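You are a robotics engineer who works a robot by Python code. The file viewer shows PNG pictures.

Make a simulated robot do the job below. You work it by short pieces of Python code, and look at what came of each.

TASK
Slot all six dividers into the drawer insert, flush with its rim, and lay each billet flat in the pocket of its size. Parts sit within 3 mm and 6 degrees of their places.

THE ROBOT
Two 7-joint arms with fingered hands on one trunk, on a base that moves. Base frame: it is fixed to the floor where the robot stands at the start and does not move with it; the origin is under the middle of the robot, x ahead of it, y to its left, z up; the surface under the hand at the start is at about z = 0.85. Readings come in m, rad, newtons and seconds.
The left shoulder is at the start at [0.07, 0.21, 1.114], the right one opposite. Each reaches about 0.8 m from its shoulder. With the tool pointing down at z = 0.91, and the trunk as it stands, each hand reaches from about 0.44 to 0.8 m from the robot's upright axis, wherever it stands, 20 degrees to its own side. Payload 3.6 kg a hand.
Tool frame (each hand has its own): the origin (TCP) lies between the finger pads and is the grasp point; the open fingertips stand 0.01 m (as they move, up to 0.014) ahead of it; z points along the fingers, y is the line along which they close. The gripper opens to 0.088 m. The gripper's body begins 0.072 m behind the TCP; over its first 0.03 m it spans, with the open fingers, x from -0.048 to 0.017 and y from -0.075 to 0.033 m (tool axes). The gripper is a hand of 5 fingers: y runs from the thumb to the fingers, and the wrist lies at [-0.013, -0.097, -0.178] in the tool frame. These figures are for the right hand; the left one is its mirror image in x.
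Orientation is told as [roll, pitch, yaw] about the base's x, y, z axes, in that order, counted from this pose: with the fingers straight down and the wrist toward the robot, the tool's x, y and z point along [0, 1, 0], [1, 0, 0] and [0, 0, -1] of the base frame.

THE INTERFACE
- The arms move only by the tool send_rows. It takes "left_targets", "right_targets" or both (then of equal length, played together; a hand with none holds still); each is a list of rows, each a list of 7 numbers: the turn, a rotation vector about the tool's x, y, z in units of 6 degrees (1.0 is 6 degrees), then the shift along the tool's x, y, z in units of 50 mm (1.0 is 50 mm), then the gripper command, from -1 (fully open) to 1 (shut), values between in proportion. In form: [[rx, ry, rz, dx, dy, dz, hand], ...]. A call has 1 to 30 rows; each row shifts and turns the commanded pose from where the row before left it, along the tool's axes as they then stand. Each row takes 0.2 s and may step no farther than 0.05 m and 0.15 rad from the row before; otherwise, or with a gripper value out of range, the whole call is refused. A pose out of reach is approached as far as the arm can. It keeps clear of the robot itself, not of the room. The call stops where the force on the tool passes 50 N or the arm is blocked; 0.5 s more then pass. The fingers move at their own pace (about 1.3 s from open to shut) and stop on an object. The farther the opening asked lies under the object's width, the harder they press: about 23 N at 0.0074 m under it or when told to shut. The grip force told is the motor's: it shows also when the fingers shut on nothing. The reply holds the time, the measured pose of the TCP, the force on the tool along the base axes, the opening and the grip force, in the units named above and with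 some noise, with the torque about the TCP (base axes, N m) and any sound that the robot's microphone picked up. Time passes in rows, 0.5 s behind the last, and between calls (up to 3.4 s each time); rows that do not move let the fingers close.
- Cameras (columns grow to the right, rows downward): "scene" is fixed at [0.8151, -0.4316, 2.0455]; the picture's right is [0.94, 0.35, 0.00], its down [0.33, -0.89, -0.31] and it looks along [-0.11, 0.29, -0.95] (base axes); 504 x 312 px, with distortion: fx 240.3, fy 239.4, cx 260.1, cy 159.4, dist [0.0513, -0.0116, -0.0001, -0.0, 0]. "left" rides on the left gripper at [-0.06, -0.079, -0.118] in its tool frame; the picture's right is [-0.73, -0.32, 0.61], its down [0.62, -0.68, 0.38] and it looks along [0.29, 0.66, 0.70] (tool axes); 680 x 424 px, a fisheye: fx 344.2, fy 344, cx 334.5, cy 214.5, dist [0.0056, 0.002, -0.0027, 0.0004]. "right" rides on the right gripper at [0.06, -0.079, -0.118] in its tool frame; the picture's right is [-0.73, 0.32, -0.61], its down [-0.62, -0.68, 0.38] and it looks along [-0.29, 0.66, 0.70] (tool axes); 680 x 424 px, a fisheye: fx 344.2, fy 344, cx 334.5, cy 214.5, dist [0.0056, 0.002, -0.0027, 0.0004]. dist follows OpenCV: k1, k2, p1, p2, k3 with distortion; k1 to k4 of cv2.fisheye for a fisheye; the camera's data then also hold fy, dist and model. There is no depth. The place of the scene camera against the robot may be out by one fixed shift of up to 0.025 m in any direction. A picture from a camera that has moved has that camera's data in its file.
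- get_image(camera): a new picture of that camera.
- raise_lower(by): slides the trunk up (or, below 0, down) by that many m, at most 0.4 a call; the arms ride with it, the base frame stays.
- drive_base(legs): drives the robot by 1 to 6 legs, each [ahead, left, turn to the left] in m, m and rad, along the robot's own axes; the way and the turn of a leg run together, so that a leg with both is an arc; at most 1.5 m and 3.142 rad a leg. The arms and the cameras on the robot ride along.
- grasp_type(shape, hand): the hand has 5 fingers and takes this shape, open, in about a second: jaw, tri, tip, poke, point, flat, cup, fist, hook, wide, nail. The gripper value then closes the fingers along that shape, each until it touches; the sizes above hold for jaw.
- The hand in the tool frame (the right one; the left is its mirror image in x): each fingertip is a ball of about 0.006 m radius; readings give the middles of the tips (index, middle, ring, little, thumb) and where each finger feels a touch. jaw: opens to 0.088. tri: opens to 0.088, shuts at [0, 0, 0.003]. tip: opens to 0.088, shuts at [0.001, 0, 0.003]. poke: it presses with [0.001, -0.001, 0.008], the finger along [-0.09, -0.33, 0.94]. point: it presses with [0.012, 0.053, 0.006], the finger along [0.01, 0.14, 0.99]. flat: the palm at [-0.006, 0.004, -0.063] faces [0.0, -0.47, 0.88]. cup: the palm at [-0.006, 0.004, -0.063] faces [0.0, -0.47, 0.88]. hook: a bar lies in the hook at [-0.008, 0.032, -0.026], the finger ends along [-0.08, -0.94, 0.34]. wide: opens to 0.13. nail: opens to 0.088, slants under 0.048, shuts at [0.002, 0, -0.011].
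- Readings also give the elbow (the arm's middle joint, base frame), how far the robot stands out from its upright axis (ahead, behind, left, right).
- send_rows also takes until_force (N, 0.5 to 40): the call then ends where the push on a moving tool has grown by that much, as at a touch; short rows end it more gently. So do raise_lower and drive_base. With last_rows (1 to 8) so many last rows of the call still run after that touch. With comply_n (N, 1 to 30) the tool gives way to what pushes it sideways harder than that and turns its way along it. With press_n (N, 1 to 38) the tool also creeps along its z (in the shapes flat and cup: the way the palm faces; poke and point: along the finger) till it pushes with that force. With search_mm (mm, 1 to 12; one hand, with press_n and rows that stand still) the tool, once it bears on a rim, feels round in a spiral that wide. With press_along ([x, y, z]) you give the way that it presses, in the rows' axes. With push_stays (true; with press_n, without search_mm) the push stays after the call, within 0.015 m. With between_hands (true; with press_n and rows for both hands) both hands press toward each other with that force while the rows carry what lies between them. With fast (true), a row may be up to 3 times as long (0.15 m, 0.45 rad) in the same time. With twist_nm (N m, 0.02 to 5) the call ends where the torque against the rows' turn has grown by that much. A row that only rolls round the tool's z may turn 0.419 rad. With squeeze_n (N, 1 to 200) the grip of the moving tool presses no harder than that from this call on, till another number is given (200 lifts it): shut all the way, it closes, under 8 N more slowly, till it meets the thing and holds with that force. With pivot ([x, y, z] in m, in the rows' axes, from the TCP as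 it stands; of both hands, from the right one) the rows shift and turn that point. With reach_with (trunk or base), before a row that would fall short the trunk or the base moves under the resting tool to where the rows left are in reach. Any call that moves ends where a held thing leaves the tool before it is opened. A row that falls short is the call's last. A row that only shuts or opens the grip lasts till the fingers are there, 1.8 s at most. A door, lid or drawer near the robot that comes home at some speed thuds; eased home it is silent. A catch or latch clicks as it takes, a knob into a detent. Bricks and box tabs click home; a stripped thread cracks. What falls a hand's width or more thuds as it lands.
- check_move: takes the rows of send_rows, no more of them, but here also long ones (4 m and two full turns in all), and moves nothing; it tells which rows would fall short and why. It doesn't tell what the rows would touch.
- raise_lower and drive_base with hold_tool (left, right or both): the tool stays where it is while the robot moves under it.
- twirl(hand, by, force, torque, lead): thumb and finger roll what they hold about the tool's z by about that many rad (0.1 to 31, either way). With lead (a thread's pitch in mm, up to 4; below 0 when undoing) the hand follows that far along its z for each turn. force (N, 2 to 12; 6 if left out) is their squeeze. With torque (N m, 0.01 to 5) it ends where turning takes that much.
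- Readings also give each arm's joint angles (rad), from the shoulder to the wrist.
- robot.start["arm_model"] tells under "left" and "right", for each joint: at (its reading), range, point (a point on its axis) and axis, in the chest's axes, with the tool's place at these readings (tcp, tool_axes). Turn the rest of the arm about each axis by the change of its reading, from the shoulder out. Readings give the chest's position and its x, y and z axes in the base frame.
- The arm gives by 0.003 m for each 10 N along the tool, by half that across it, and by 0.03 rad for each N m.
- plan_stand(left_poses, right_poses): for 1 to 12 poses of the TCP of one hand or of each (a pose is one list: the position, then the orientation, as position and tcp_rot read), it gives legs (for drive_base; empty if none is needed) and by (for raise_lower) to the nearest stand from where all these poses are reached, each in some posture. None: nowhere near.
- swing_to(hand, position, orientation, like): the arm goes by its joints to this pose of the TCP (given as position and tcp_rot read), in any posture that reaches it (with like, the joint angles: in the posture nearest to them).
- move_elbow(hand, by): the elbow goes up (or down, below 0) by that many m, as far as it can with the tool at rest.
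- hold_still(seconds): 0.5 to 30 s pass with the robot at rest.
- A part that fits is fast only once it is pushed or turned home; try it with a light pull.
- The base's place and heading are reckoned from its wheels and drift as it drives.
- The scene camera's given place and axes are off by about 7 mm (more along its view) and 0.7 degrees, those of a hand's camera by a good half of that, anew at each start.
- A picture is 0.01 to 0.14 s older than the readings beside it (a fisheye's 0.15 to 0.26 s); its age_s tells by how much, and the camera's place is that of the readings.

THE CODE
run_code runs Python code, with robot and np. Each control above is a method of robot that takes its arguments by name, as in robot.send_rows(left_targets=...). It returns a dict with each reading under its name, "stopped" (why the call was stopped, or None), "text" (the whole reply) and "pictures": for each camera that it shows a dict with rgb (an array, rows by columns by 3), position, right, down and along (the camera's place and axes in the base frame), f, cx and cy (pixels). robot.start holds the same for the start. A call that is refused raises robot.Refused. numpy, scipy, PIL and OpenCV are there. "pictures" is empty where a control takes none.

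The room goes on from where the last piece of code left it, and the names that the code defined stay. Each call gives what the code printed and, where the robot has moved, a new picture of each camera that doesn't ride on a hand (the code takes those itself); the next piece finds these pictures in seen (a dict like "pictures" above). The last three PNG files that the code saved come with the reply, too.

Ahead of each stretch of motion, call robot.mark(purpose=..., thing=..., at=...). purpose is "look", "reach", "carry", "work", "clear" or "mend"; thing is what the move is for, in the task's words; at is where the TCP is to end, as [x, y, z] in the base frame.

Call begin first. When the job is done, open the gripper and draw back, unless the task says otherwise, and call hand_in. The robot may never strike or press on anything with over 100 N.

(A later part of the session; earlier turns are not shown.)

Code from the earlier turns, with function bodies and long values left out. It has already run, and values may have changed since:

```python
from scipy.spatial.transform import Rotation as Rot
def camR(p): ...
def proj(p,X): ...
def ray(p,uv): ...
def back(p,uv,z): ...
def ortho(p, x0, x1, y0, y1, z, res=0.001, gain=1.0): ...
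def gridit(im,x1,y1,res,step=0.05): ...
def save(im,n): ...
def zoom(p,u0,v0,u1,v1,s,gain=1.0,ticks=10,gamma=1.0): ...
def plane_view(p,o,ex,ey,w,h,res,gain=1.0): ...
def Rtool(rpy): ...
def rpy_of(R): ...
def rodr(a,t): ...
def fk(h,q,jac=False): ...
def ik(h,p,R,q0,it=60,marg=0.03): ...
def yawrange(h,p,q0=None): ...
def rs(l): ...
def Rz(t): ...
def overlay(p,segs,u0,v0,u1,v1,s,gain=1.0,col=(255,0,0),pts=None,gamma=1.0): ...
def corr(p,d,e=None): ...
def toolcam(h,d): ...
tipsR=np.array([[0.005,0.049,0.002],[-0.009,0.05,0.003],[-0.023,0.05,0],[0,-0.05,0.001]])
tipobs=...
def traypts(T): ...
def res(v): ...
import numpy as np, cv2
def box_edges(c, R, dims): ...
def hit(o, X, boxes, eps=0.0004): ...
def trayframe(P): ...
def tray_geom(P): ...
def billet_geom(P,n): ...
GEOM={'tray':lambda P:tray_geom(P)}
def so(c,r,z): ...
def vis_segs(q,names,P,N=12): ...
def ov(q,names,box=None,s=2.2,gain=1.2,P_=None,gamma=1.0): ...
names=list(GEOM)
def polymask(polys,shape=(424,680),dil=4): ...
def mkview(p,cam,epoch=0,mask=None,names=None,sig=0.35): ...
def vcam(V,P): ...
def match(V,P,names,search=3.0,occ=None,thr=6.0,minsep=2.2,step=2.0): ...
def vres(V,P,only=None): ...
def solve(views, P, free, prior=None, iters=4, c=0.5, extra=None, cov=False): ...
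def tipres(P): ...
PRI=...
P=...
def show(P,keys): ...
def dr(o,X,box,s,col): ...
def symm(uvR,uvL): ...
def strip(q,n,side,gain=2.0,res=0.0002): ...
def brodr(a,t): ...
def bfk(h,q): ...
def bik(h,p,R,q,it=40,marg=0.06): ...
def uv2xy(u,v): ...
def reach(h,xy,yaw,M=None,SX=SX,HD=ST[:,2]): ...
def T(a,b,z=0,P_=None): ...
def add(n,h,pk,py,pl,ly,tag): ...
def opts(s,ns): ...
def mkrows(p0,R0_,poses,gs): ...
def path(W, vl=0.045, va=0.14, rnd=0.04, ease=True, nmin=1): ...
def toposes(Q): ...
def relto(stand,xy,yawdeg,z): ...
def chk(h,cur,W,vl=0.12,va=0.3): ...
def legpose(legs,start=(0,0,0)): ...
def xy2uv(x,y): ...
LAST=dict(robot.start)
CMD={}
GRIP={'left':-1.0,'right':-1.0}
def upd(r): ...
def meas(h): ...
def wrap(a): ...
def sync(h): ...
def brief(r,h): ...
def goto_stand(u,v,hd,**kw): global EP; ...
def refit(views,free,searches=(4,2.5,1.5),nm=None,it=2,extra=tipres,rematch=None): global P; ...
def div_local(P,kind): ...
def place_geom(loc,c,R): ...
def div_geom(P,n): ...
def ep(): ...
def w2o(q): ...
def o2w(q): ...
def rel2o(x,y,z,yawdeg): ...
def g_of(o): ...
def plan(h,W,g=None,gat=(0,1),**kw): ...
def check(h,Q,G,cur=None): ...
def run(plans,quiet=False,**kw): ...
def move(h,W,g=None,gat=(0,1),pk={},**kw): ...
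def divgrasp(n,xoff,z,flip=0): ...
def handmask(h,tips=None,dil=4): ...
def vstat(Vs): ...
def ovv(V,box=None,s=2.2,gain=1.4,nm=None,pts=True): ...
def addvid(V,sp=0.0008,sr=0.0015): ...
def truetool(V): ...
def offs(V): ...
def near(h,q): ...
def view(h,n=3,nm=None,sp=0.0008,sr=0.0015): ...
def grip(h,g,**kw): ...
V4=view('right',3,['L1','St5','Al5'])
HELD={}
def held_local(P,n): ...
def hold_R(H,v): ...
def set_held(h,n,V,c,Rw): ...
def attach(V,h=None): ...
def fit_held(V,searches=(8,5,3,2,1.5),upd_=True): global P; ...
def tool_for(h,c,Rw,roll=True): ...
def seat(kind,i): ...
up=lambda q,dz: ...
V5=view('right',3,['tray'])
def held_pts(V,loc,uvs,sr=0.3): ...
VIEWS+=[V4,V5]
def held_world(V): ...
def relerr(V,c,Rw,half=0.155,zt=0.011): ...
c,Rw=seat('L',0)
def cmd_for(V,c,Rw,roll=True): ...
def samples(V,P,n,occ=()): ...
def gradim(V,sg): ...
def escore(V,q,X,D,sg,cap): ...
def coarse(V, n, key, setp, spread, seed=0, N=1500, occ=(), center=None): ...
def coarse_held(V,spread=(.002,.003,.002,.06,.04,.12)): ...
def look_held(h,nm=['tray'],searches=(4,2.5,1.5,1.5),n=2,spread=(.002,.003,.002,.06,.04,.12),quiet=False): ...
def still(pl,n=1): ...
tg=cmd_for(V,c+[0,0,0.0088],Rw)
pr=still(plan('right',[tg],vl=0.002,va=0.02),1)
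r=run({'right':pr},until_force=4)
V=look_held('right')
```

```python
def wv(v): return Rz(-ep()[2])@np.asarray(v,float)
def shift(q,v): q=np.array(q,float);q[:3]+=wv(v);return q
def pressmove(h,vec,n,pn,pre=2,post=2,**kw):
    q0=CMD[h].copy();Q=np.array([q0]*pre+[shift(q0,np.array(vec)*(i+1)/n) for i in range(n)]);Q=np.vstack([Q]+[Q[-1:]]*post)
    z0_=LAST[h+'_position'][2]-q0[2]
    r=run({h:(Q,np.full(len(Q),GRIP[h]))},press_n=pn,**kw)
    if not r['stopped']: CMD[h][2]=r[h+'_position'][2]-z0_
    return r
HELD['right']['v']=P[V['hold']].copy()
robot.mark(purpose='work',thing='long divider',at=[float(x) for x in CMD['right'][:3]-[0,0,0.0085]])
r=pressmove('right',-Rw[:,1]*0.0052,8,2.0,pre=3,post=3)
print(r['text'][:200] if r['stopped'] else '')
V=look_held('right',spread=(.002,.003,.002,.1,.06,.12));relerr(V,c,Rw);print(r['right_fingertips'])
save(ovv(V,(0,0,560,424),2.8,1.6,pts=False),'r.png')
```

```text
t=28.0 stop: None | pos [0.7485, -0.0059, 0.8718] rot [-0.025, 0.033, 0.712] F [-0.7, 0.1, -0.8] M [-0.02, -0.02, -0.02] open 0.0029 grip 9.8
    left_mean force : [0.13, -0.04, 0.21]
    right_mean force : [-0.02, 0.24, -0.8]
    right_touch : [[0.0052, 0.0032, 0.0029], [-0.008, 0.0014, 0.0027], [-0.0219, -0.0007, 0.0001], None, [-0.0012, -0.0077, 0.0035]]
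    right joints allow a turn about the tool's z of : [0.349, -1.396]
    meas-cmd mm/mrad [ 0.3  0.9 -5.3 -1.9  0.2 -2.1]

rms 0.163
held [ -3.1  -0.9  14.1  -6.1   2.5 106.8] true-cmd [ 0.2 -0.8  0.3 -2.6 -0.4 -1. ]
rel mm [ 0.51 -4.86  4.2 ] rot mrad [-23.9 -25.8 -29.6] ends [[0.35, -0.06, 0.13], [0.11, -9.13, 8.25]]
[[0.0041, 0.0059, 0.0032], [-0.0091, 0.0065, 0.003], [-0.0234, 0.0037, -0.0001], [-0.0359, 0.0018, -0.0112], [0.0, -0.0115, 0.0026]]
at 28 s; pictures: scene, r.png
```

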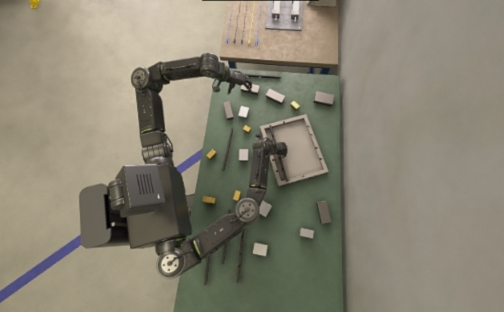

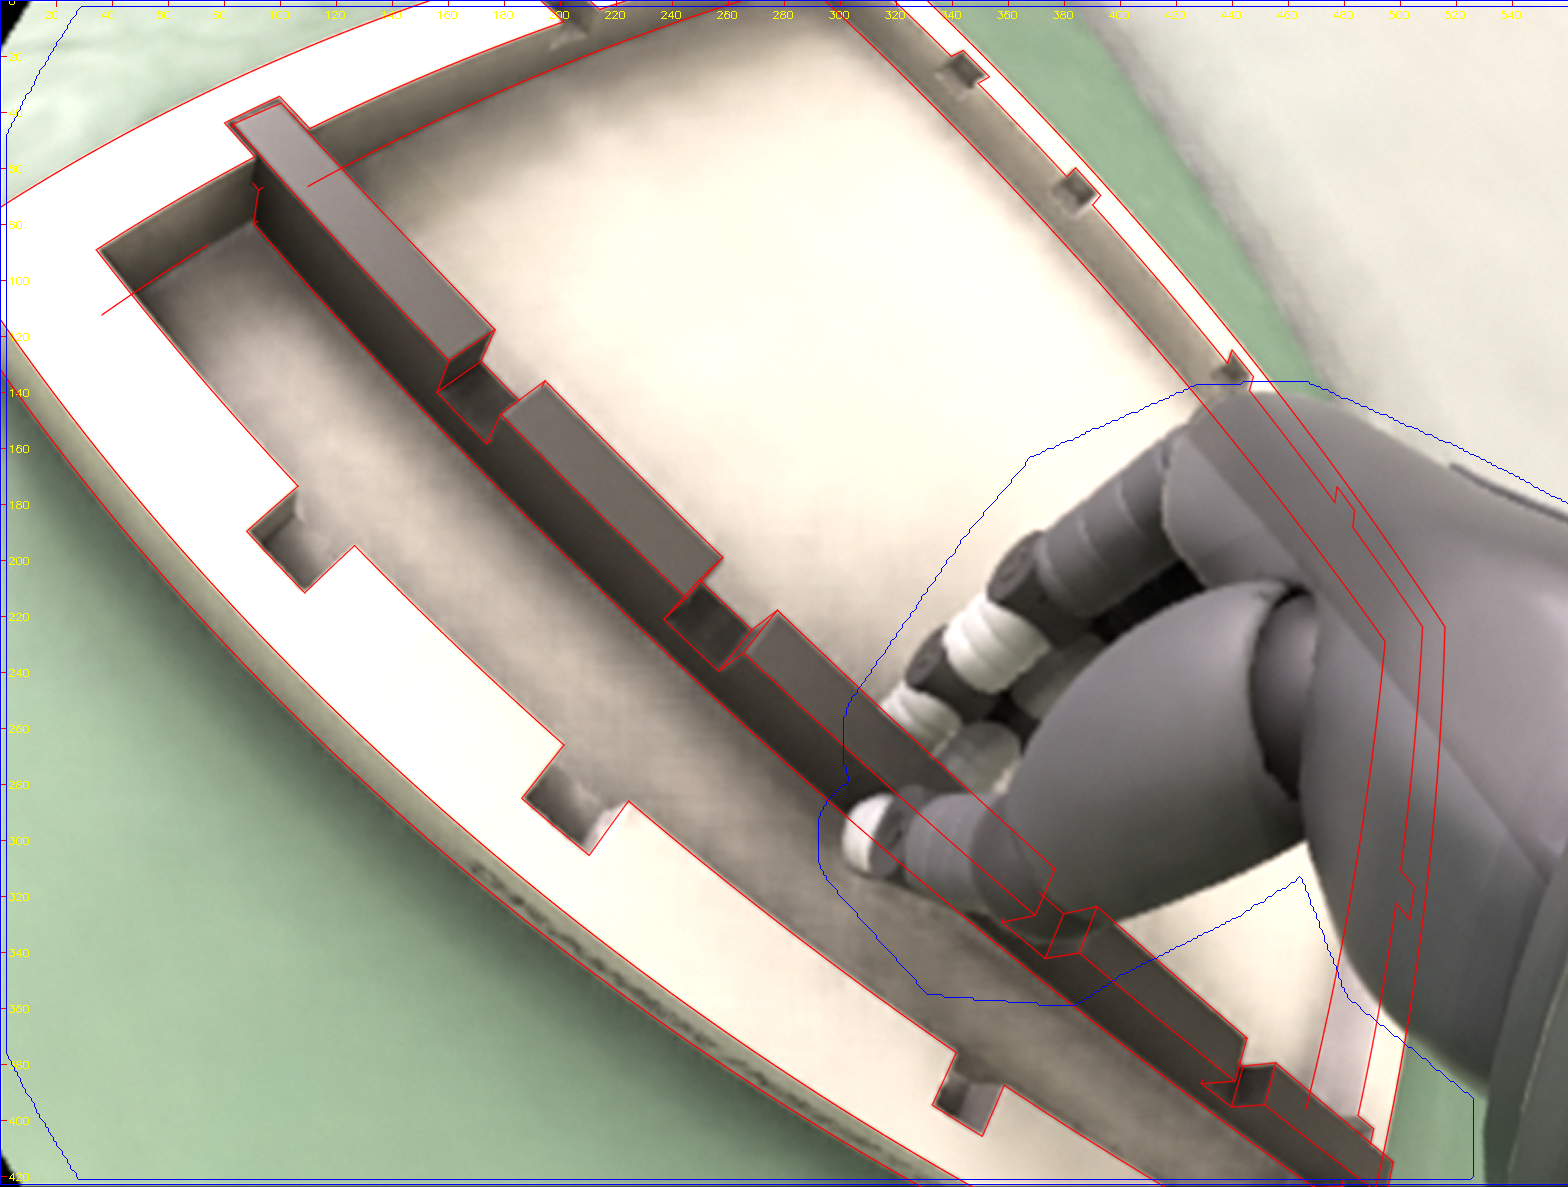

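```python
def pressmove(h,vec,n,pn,pre=2,post=2,dyaw=0,**kw):
    q0=CMD[h].copy();Q=np.array([q0]*pre+[shift(q0,np.array(vec)*(i+1)/n)+[0,0,0,0,0,dyaw*(i+1)/n] for i in range(n)]);Q=np.vstack([Q]+[Q[-1:]]*post)
    z0_=LAST[h+'_position'][2]-q0[2]
    r=run({h:(Q,np.full(len(Q),GRIP[h]))},press_n=pn,**kw)
    if not r['stopped']: CMD[h][2]=r[h+'_position'][2]-z0_
    return r
HELD['right']['v']=P[V['hold']].copy()
r=pressmove('right',Rw[:,1]*0.0053-Rw[:,0]*0.0003,8,2.0,pre=1,post=4,dyaw=0.02)
V=look_held('right',spread=(.002,.003,.002,.1,.06,.12));relerr(V,c,Rw);print(r['right_fingertips'])
save(ovv(V,(0,0,560,424),2.8,1.6,pts=False),'r.png')
```

```text
t=30.9 stop: None | pos [0.7518, -0.0026, 0.8702] rot [-0.026, 0.036, 0.728] F [-0.6, -0.4, 0.0] M [-0.02, -0.02, -0.05] open 0.0029 grip 10.2
    left_mean force : [0.22, -0.03, 0.04]
    right_mean force : [-0.61, -0.61, -0.61]
    right_touch : [[0.0048, 0.0023, 0.0025], [-0.0087, 0.0015, 0.0033], [-0.0224, 0.0001, -0.0008], None, [-0.0006, -0.0077, 0.0033]]
    right joints allow a turn about the tool's z of : [0.349, -1.222]
    meas-cmd mm/mrad [-0.5  0.8 -1.2 -2.9  3.2 -6.1]
rms 0.167
held [ -3.   -0.8  14.2 -14.9   8.   99.2] true-cmd [ 0.1 -0.7  0.2 -5.   2.  -3.4]
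rel mm [0.05 0.45 2.32] rot mrad [-17.4 -22.6  -4.3] ends [[-0.15, 1.28, -1.2], [-0.24, 0.01, 5.83]]
[[0.0041, 0.0059, 0.0032], [-0.0098, 0.0051, 0.0033], [-0.0234, 0.0037, -0.0001], [-0.0359, 0.0018, -0.0112], [0.0, -0.0115, 0.0026]]
at 31 s; pictures: scene, r.png
```

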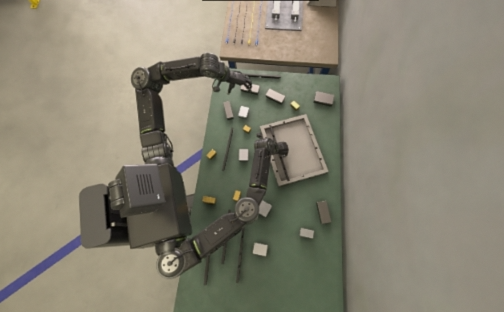

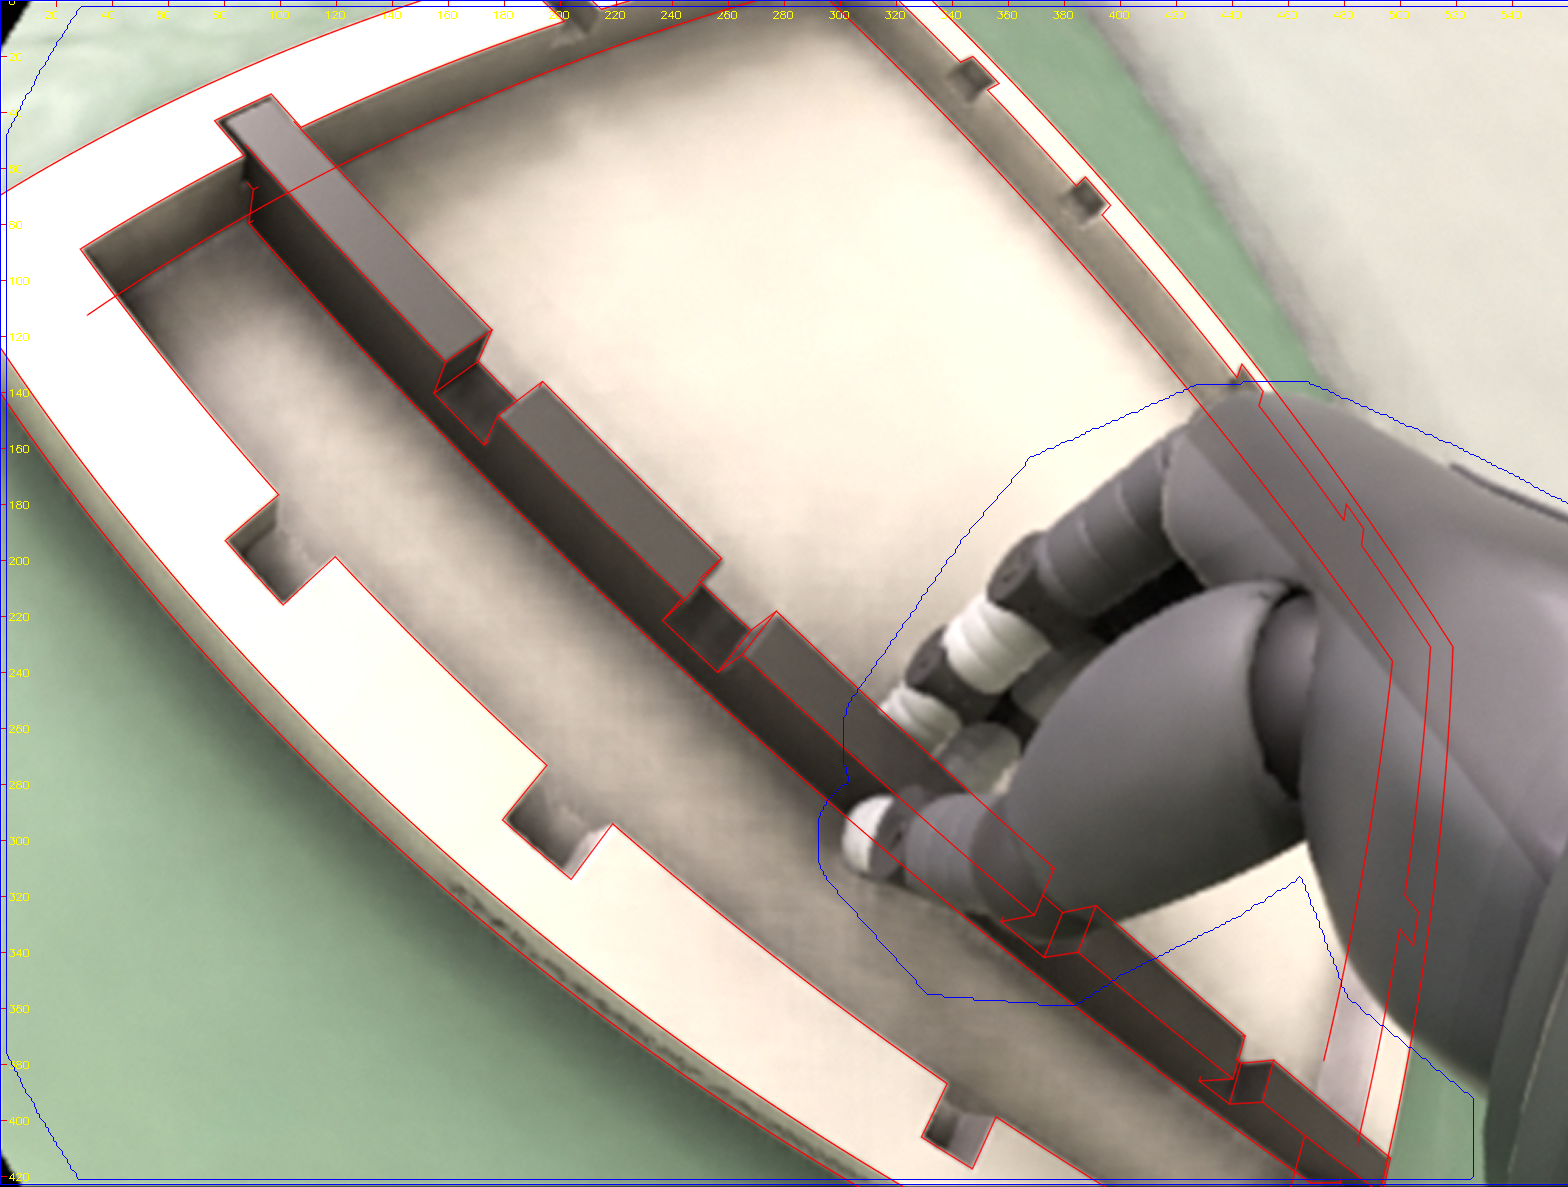

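```python
tg=cmd_for(V,c+[0,0,-0.0008]+Rw[:,1]*0.0002,Rw)
pr=still(plan('right',[tg],vl=0.001,va=0.008),1);print(len(pr[0]))
r=run({'right':pr},until_force=5)
V=look_held('right');relerr(V,c,Rw)
save(ovv(V,(0,0,560,424),2.8,1.3,pts=False),'r.png')
```

```text
7
t=33.1 stop: stopped in row 7 (right hand): the force on the tool changed by as much as was asked; the commanded pose now lies on the row's line, as far along as the tool got | pos [0.7512, -0.0033, 0.868] rot [-0.004, 0.016, 0.737] F [1.1, -0.2, 1.2] M [0.01, -0.01, 0.0] open 0.0029 grip 10.1
    right_touch : [[0.0046, 0.0037, 0.0029], [-0.0082, 0.0011, 0.0029], [-0.0218, 0.0005, 0.0002], None, [-0.0008, -0.008, 0.0027]]
    right joints allow a turn about the tool's z of : [0.349, -1.222]
    stopped in row 7 (right hand) : the force on the tool changed by as much as was asked; the commanded pose now lies on the row's line, as far along as the tool got
    meas-cmd mm/mrad [0. 0. 0. 0. 0. 0.]
rms 0.176
held [ -3.2  -0.9  13.9  -3.6   1.1 105.9] true-cmd [ 1.1 -1.2 -0.9 -1.2  1.   0.5]
rel mm [ 0.09  0.37 -0.27] rot mrad [-12.8  -5.6  -4.6] ends [[0.03, 1.22, -1.15], [0.02, -0.2, 0.6]]
at 33 s; pictures: scene, r.png
```

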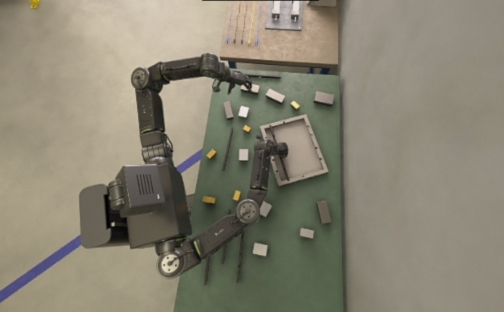

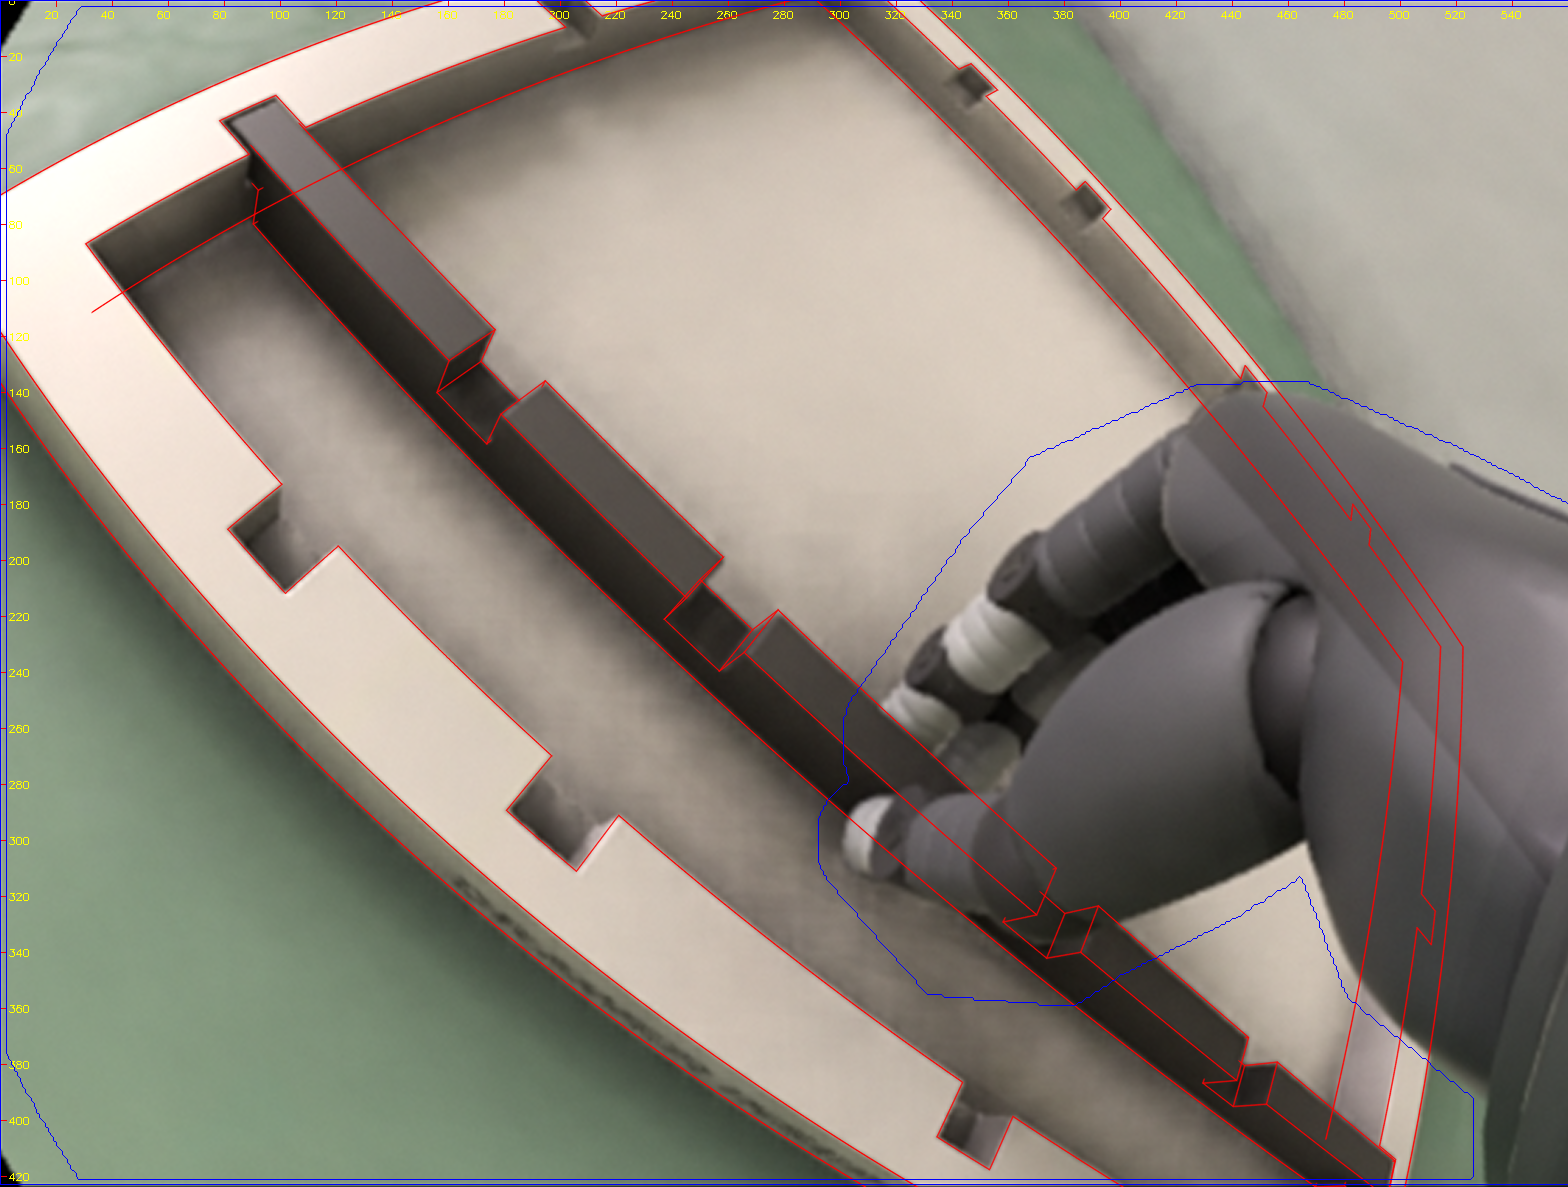

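```python
SEATED={}
def seated_geom(P,n):
    kind,i,fl=SEATED[n];c,Rw=seat(kind,i);v=P['s'+n]
    return place_geom(div_local(P,kind),c+Rw@v[:3],Rw@Rot.from_rotvec(v[3:]).as_matrix())
def set_seated(n,i):
    SEATED[n]=(n[0],i,0);P['s'+n]=np.array([0,0,-0.0007,0,0,0.]);PRI['s'+n]=(P['s'+n].copy(),[.002,.002,.003,.03,.03,.01]);GEOM['s'+n]=lambda P,n=n:seated_geom(P,n)
    names.remove(n);names.append('s'+n)
def release(h,opening,n=3):
    Q=np.array([CMD[h]]*n);G=GRIP[h]+(g_of(opening)-GRIP[h])*np.minimum(1,(np.arange(n)+1)/(n-1));return Q,G
def cat(*pl): return np.vstack([p[0] for p in pl]),np.concatenate([p[1] for p in pl])
def plan_from(h,q0,g0,W,g=None,gat=(0,1),**kw):
    a,b=CMD[h],GRIP[h];CMD[h]=np.array(q0);GRIP[h]=g0
    try: return plan(h,W,g,gat,**kw)
    finally: CMD[h]=a;GRIP[h]=b
gq=w2o(divgrasp('L2',-0.002,0.05));print(gq)
rel=release('right',0.03)
q1=up(CMD['right'],0.07);q1[3:5]=0
go=plan_from('right',CMD['right'],g_of(0.03),[q1,up(gq,0.04),gq],g_of(0.034),va=0.145)
pr=still(cat(rel,go));print(len(pr[0]),check('right',*pr))
c2,Rw2=seat('L',1)
fut=plan('right',[q1,up(gq,0.04),up(gq,-0.038),up(gq,0.04),rel2o(0.45,-0.2,0.93,60),rel2o(0.55,-0.1,0.93,20)]);print(check('right',*fut))
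```

```text
[ 0.7372 -0.4907  0.8986  0.      0.      3.4071]
26 every row is in reach
every row is in reach
at 33 s; pictures: scene
```

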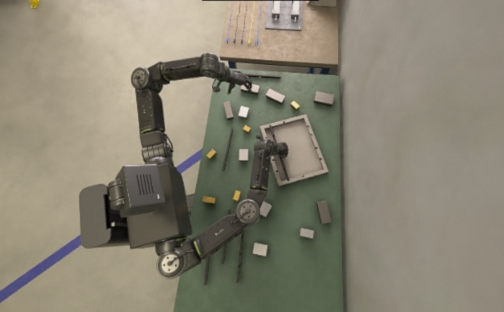

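```python
def fl3(q): return [round(float(x),4) for x in q[:3]]
robot.mark(purpose='clear',thing='long divider',at=fl3(q1))
r=run({'right':cat(rel,plan_from('right',CMD['right'],g_of(0.03),[q1],g_of(0.034)))})
HELD.pop('right');set_seated('L1',0)
Va=view('right',2,['tray','sL1'],0.002,0.004);refit([Va],[Va['id'],'sL1'],(4,2,1.5),extra=None);print(P['sL1']*1000)
save(ovv(Va,(0,0,560,424),2.5,1.3,pts=False),'l.png')
pr=still(plan('right',[up(gq,0.04),gq],va=0.145));print(check('right',*pr))
robot.mark(purpose='reach',thing='long divider',at=fl3(up(gq,-0.038)))
r=run({'right':pr})
Vb=view('right',2,list(names))
save(ovv(Vb,None,2.3,1.6,pts=False),'r.png')
```

```text
t=36.2 stop: None | pos [0.7523, -0.0047, 0.9375] rot [0.0, 0.004, 0.736] F [0.2, 0.8, 0.6] M [0.03, -0.01, 0.0] open 0.0332 grip 0.1
    right joints allow a turn about the tool's z of : [0.349, -1.396]
    meas-cmd mm/mrad [ 1.1 -1.4 -0.5  0.   4.  -1. ]
rms 0.13
[  0.154    0.2382  -0.2028 -11.7752  -7.0294  -4.1319]
every row is in reach
t=41.7 stop: None | pos [0.7386, -0.4912, 0.8972] rot [0.0, -0.002, -2.876] F [-0.3, 0.3, 0.5] M [0.01, 0.02, 0.01] open 0.0332 grip 0.2
    right joints allow a turn about the tool's z of : [1.396, -1.745]
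    meas-cmd mm/mrad [ 1.4 -0.5 -1.4  0.  -2.   0.1]
at 42 s; pictures: scene, l.png, r.png
```

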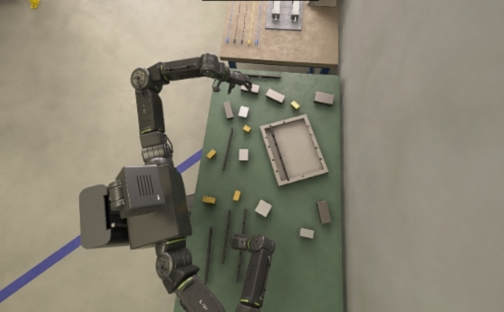

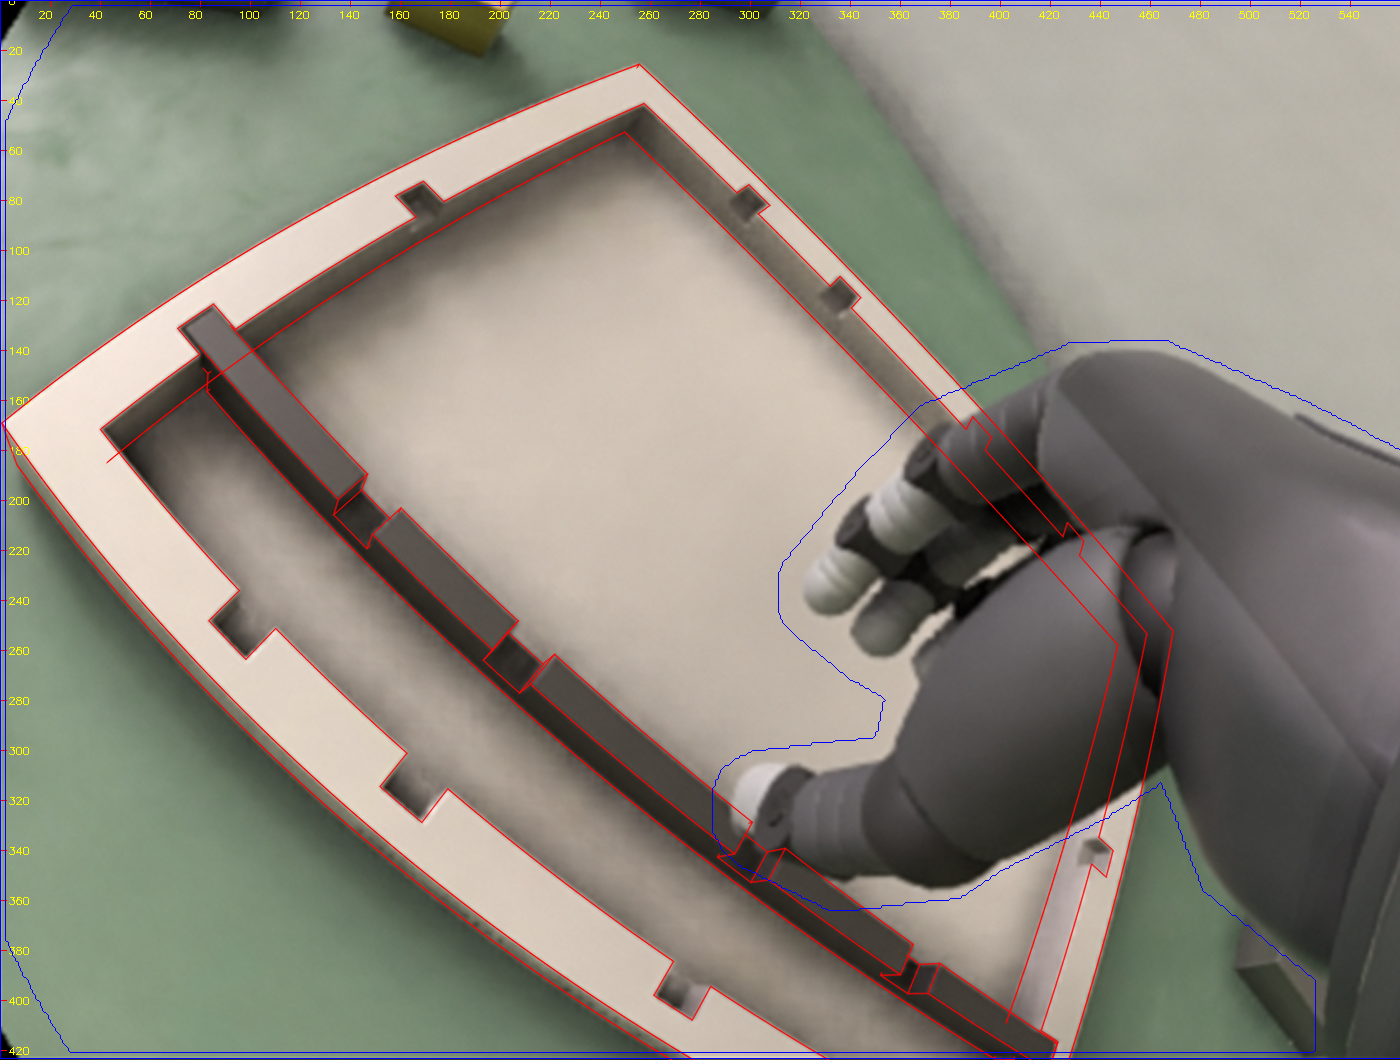

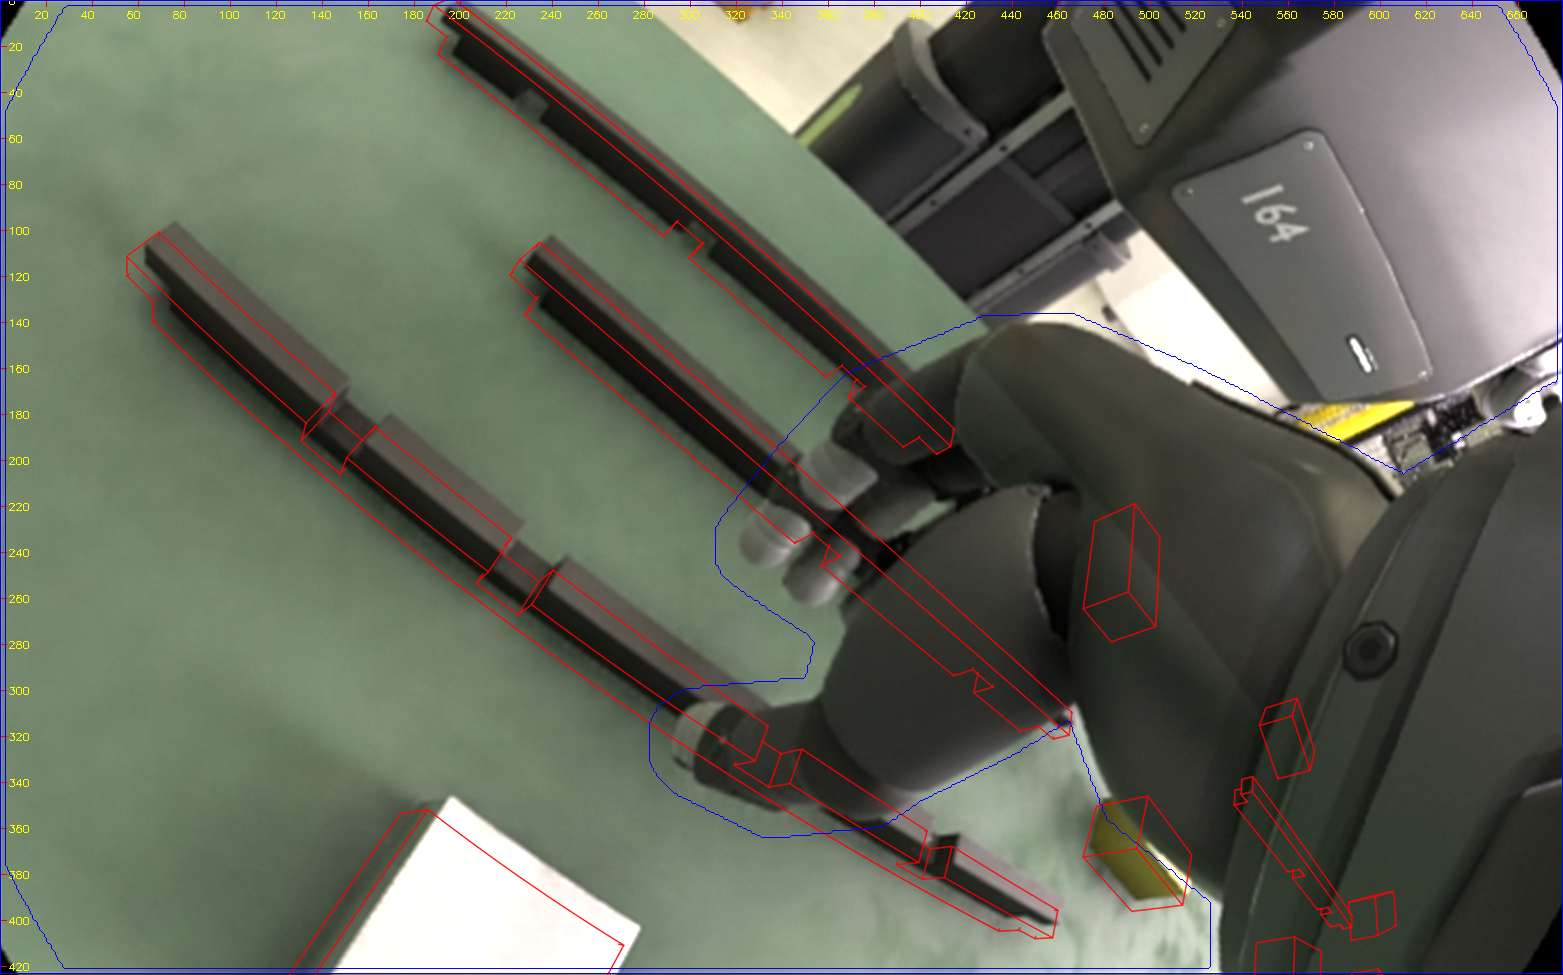

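```python
P['SD'][2]+=np.pi
def coarse_obj(V,n,spread=(.006,.006,0,0,0,.04),N=800):
    c0=np.r_[P[n][:2],P['z0'][0]];b=coarse(V,n,None,None,spread,center=(c0,np.eye(3)),N=N);return b
Vb['names']=['L2','SC','SD','Al4','Br4']
for n in ['L2','SC','SD','Al4']: print(n,coarse_obj(Vb,n,(.009,.009,0,0,0,.03))*1000)
PRI[Vb['id']]=(np.zeros(6),[.004]*3+[.006]*3)
refit([Vb],[Vb['id']],(9,6,4),extra=None);refit([Vb],[Vb['id'],'SC','SD','Al4'],(4,2,1.5),extra=None);print(P[Vb['id']]*1000)
PRI[Vb['id']]=(np.zeros(6),[.0008]*3+[.0015]*3);PRI[Va['id']]=(np.zeros(6),[.0008]*3+[.0015]*3)
VIEWS+=[Va,Vb]
def freeset(Vs):
    f=['cam_left','cam_right','cam_scene','z0','tray','traydim','slota','slotb','slot','bh','dv','bias_left','bias_right','bias_scene']
    for V in Vs:
        f+=[k for k in [V['id'],V.get('hold'),'ep%d'%V['epoch'] if V['epoch'] else None] if k]+[n for n in V['m'] if n!='held']
    return list(dict.fromkeys(f))
P=solve(VIEWS,P,freeset(VIEWS),PRI,3,c=0.6,extra=tipres)
refit(VIEWS,freeset(VIEWS),(2.5,1.5),it=2)
show(P,['cam_left','cam_right','z0','tray','traydim','slota','slotb','slot','bh','dv','ep1','L2','SC','SD','sL1']+[V['id'] for V in VIEWS if V['id']])
print(tipres(P).round(1));print(offs(Vb)*1000)
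save(ovv(Vb,None,2.3,1.6,pts=False),'r.png')
```

```text
L2 [-5.2097 -0.8337  0.      0.      0.     -0.567 ]
SC [-5.0703 -0.8398  0.      0.      0.     -6.608 ]
SD [-7.8225  0.1638  0.      0.      0.     23.8842]
Al4 [-5.6563  1.2428  0.      0.      0.     12.6025]
rms 0.897
rms 0.175
[ 0.2963 -0.6833  6.6977  5.4865 -7.0858 16.0437]
rms 0.167
cam_left [-0.0027 -0.0027  0.0126  0.0018  0.0038  0.0004] +- [0.4 0.4 0.7 1.2 1.1 1.2]
cam_right [ 0.0005 -0.0006  0.0011 -0.0048  0.0007  0.0043] +- [0.3 0.3 0.6 1.  0.9 1. ]
z0 [0.8482] +- [0.7]
tray [0.607  0.0956 0.6467] +- [0.7 0.6 1.5]
traydim [0.3355 0.2591 0.0177 0.0204 0.0043] +- [0.4 0.4 0.  0.1 0.2]
slota [0.0742 0.1243 0.2006 0.2614] +- [0.1 0.2 0.3 0.4]
slotb [0.0541 0.1302] +- [0.1 0.2]
slot [0.0115 0.0096] +- [0.1 0. ]
bh [0.0242] +- [0.1]
dv [0.0099 0.0155 0.0084 0.0014 0.0072 0.0116 0.0085] +- [0.  0.1 0.2 0.2 0.1 0.1 0.1]
ep1 [-0.0024 -0.0051  0.009 ] +- [0.7 1.  1.2]
L2 [ 0.7395 -0.4855  1.8539] +- [1.  1.1 2.1]
SC [ 0.66   -0.4791 -1.2964] +- [1.  1.  3.8]
SD [ 0.6076 -0.5868  1.8959] +- [1.1 1.1 2.8]
sL1 [ 0.0003  0.0001  0.0003 -0.0078 -0.001  -0.0014] +- [0.7 0.7 0.8 5.3 6.2 3.1]
v_1 [ 0.0004 -0.0008  0.0003 -0.0007  0.001   0.0013] +- [0.6 0.6 0.6 1.  1.  1.1]
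v_2 [-0.0003 -0.0002 -0.0011  0.0014  0.0002 -0.0003] +- [0.6 0.6 0.5 0.9 0.9 1. ]
v_3 [ 0.0009  0.0002 -0.0004  0.0004  0.0003 -0.0015] +- [0.5 0.5 0.5 1.  1.  0.9]
v_4 [ 0.0011 -0.0011 -0.0013 -0.0012  0.0006 -0.0006] +- [0.5 0.4 0.4 0.9 1.1 0.8]
v_5 [ 0.0005 -0.0001 -0.0003  0.0007 -0.0004 -0.0002] +- [0.5 0.5 0.5 1.  1.  0.9]
v_6 [-0.001   0.0006  0.001  -0.0003 -0.0015 -0.0006] +- [0.4 0.4 0.4 0.9 1.2 0.8]
v_7 [ 0.0003 -0.0008 -0.0004  0.0012 -0.0004 -0.0002] +- [0.4 0.4 0.4 0.9 1.1 0.8]
v_8 [-0.0003 -0.0007 -0.0005  0.0009 -0.0001  0.0006] +- [0.4 0.4 0.6 1.3 1.3 1.1]
v_9 [-0.0005 -0.0007  0.001  -0.0005  0.0001 -0.0006] +- [0.4 0.4 0.4 0.7 0.8 0.7]
v_23 [-0.0005  0.0005  0.0012  0.0001  0.0006 -0.0005] +- [0.4 0.4 0.4 0.7 0.9 0.7]
v_24 [-0.     -0.0014  0.0003  0.0004  0.0001  0.0026] +- [0.6 0.6 0.6 1.3 1.3 1.1]
[-0.3  0.3  0.5 -0.6  0.2  1.  -1.8 -0.1  0.5  1.1 -0.   0.9 -0.7  1.5  1.2  0.9]
[-0.3128 -2.3959  0.2315  0.5341 -2.649  -0.9171]
at 42 s; pictures: r.png
```

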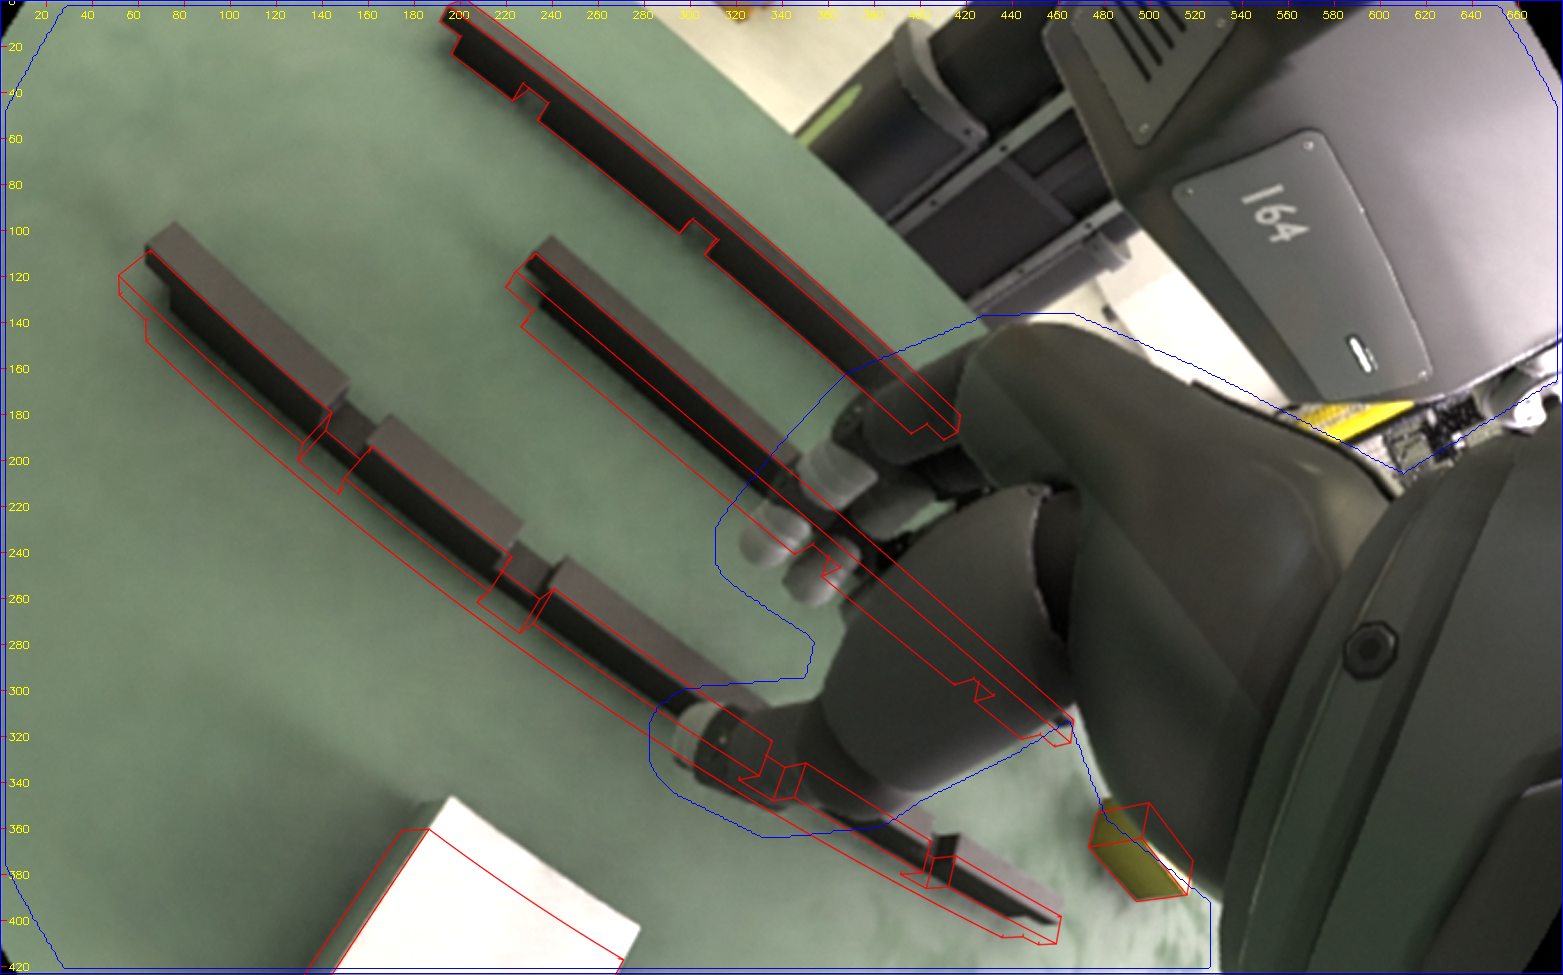

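```python
TIPS=[4.0]
def tipres(P):
    r=[]
    for h in ['left','right']:
        r+=list(((proj(toolcam(h,P['cam_'+h]),tipsR*[1 if h=='right' else -1,1,1])-tipobs[h])/TIPS[0]).ravel())
    # both hands are mirror images: the same error of the tip marks must show in both
    return np.array(r)
P['L2'][:]=[0.7389,-0.4874,1.8456];P['SC'][:]=[0.6588,-0.4802,-1.3017];P['SD'][:]=[0.6171,-0.5851,-1.2628+np.pi];P['Al4'][:]=[0.828,-0.482,0.1822,0.061,0.0455];P['Br4'][:]=[0.635,-0.294,-1.49,0.0456,0.0255]
P[Vb['id']][:]=0
b=coarse_obj(Vb,'L2',(.012,.012,0,0,0,.02));print(b)
P[Vb['id']][:3]=-camR(vcam(Vb,P)).T@b[:3]
for n in ['SC','SD','Al4']:
    b=coarse_obj(Vb,n,(.006,.006,0,0,0,.03));P[n][:3]+=b[[0,1,5]];print(n,b*1000)
PRI[Vb['id']]=(P[Vb['id']].copy(),[.002]*3+[.004]*3)
refit([Vb],[Vb['id'],'SC','SD','Al4'],(3,2,1.5),extra=None);print(P[Vb['id']]*1000)
PRI[Vb['id']]=(np.zeros(6),[.0008]*3+[.0015]*3)
for V in VIEWS[:3]:
    if V['cam']=='scene': match(V,P,V['names'],1.5,step=1.2,minsep=1.6)
    else: match(V,P,V['names'],2)
P=solve(VIEWS,P,freeset(VIEWS),PRI,4,c=0.6,extra=tipres)
refit(VIEWS,freeset(VIEWS),(2,1.5),it=2,extra=tipres)
show(P,['cam_left','cam_right','z0','tray','traydim','slota','slotb','slot','bh','dv','ep1','L2','SC','SD','sL1']+[V['id'] for V in VIEWS if V['id']])
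print(tipres(P).round(1)*4);print(offs(Vb)*1000,P[V4['hold']]*1000,P[V5['hold']]*1000)
save(ovv(Vb,None,2.3,1.6,pts=False),'r.png')
```

```text
[-0.0059 -0.0008  0.      0.      0.     -0.0001]
SC [ 0.3135 -0.1904  0.      0.      0.     -3.8737]
SD [-2.1251  0.7528  0.      0.      0.     21.6109]
Al4 [-0.4764  5.1291  0.      0.      0.     20.3528]
rms 0.132
[-3.0288  4.3483 -3.1713  3.3334 -0.1414  2.3633]
rms 0.164
cam_left [-0.0023 -0.0022  0.01    0.0022  0.0041  0.0006] +- [0.7 0.7 1.  1.3 1.1 1.3]
cam_right [ 0.0003  0.0002 -0.002  -0.0048  0.0013  0.0044] +- [0.6 0.5 0.8 1.1 1.  1.1]
z0 [0.8507] +- [1.1]
tray [0.6044 0.0951 0.6466] +- [0.8 0.8 1.7]
traydim [0.3347 0.2585 0.0177 0.0202 0.0042] +- [0.5 0.4 0.1 0.1 0.2]
slota [0.074  0.1239 0.2    0.2608] +- [0.1 0.2 0.3 0.4]
slotb [0.054  0.1299] +- [0.1 0.2]
slot [0.0115 0.0095] +- [0.1 0. ]
bh [0.0241] +- [0.1]
dv [0.0098 0.0155 0.0084 0.0014 0.0072 0.0115 0.0085] +- [0.  0.1 0.2 0.2 0.1 0.1 0.1]
ep1 [-0.0028 -0.0043  0.0097] +- [0.8 1.1 1.2]
L2 [ 0.7367 -0.4864  1.8463] +- [1. 1. 2.]
SC [ 0.6571 -0.4793 -1.2998] +- [1.  0.9 2.6]
SD [ 0.614  -0.5825  1.8992] +- [1.1 1.1 2.5]
sL1 [-0.0016 -0.0005  0.0017 -0.002  -0.0103 -0.0053] +- [0.9 0.8 1.1 5.4 7.5 3.6]
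v_1 [ 0.0002 -0.0007  0.0004 -0.001   0.0008  0.001 ] +- [0.6 0.6 0.6 1.  1.  1.1]
v_2 [-0.0001 -0.     -0.0007  0.0011  0.0003  0.0001] +- [0.6 0.6 0.5 0.9 0.9 1. ]
v_3 [ 0.0003  0.0009 -0.0003  0.0002  0.0001 -0.0012] +- [0.5 0.5 0.5 1.  1.  0.9]
v_4 [ 0.0008 -0.001  -0.0013 -0.0014  0.0002 -0.0003] +- [0.5 0.4 0.4 0.9 1.1 0.8]
v_5 [ 0.0001  0.0001 -0.0004  0.0007 -0.0004  0.0001] +- [0.5 0.5 0.5 1.  1.  0.9]
v_6 [-0.0006  0.0011  0.0008 -0.0007 -0.0012 -0.0006] +- [0.4 0.4 0.4 0.9 1.2 0.8]
v_7 [ 0.0008 -0.0004 -0.0007  0.0008 -0.0004 -0.0001] +- [0.4 0.4 0.4 0.9 1.1 0.8]
v_8 [ 0.0001 -0.0003 -0.0005  0.0007  0.0002  0.0008] +- [0.4 0.4 0.6 1.3 1.3 1.1]
v_9 [-0.0001 -0.0005  0.0008 -0.0009  0.0001 -0.0003] +- [0.4 0.4 0.4 0.7 0.8 0.7]
v_23 [-0.0004  0.0006  0.0011 -0.0003  0.0006 -0.0003] +- [0.4 0.4 0.4 0.7 0.9 0.7]
v_24 [-0.0007  0.0008 -0.0001  0.0003  0.0001  0.0009] +- [0.6 0.7 0.6 1.2 1.2 1. ]
[-1.2 -0.   0.  -1.6  0.   0.4 -5.2 -4.4  0.8  0.4 -0.4 -0.  -1.6  0.8  3.2 -4. ]
[ 1.3383 -1.1113 -0.7802 -0.6523 -2.08    0.1878] [-2.4034 -3.6969 12.4682  9.8506  2.2514 13.4059] [-1.9172 -2.3206 11.9579 47.6574 15.5241 90.2934]
at 42 s; pictures: r.png
```

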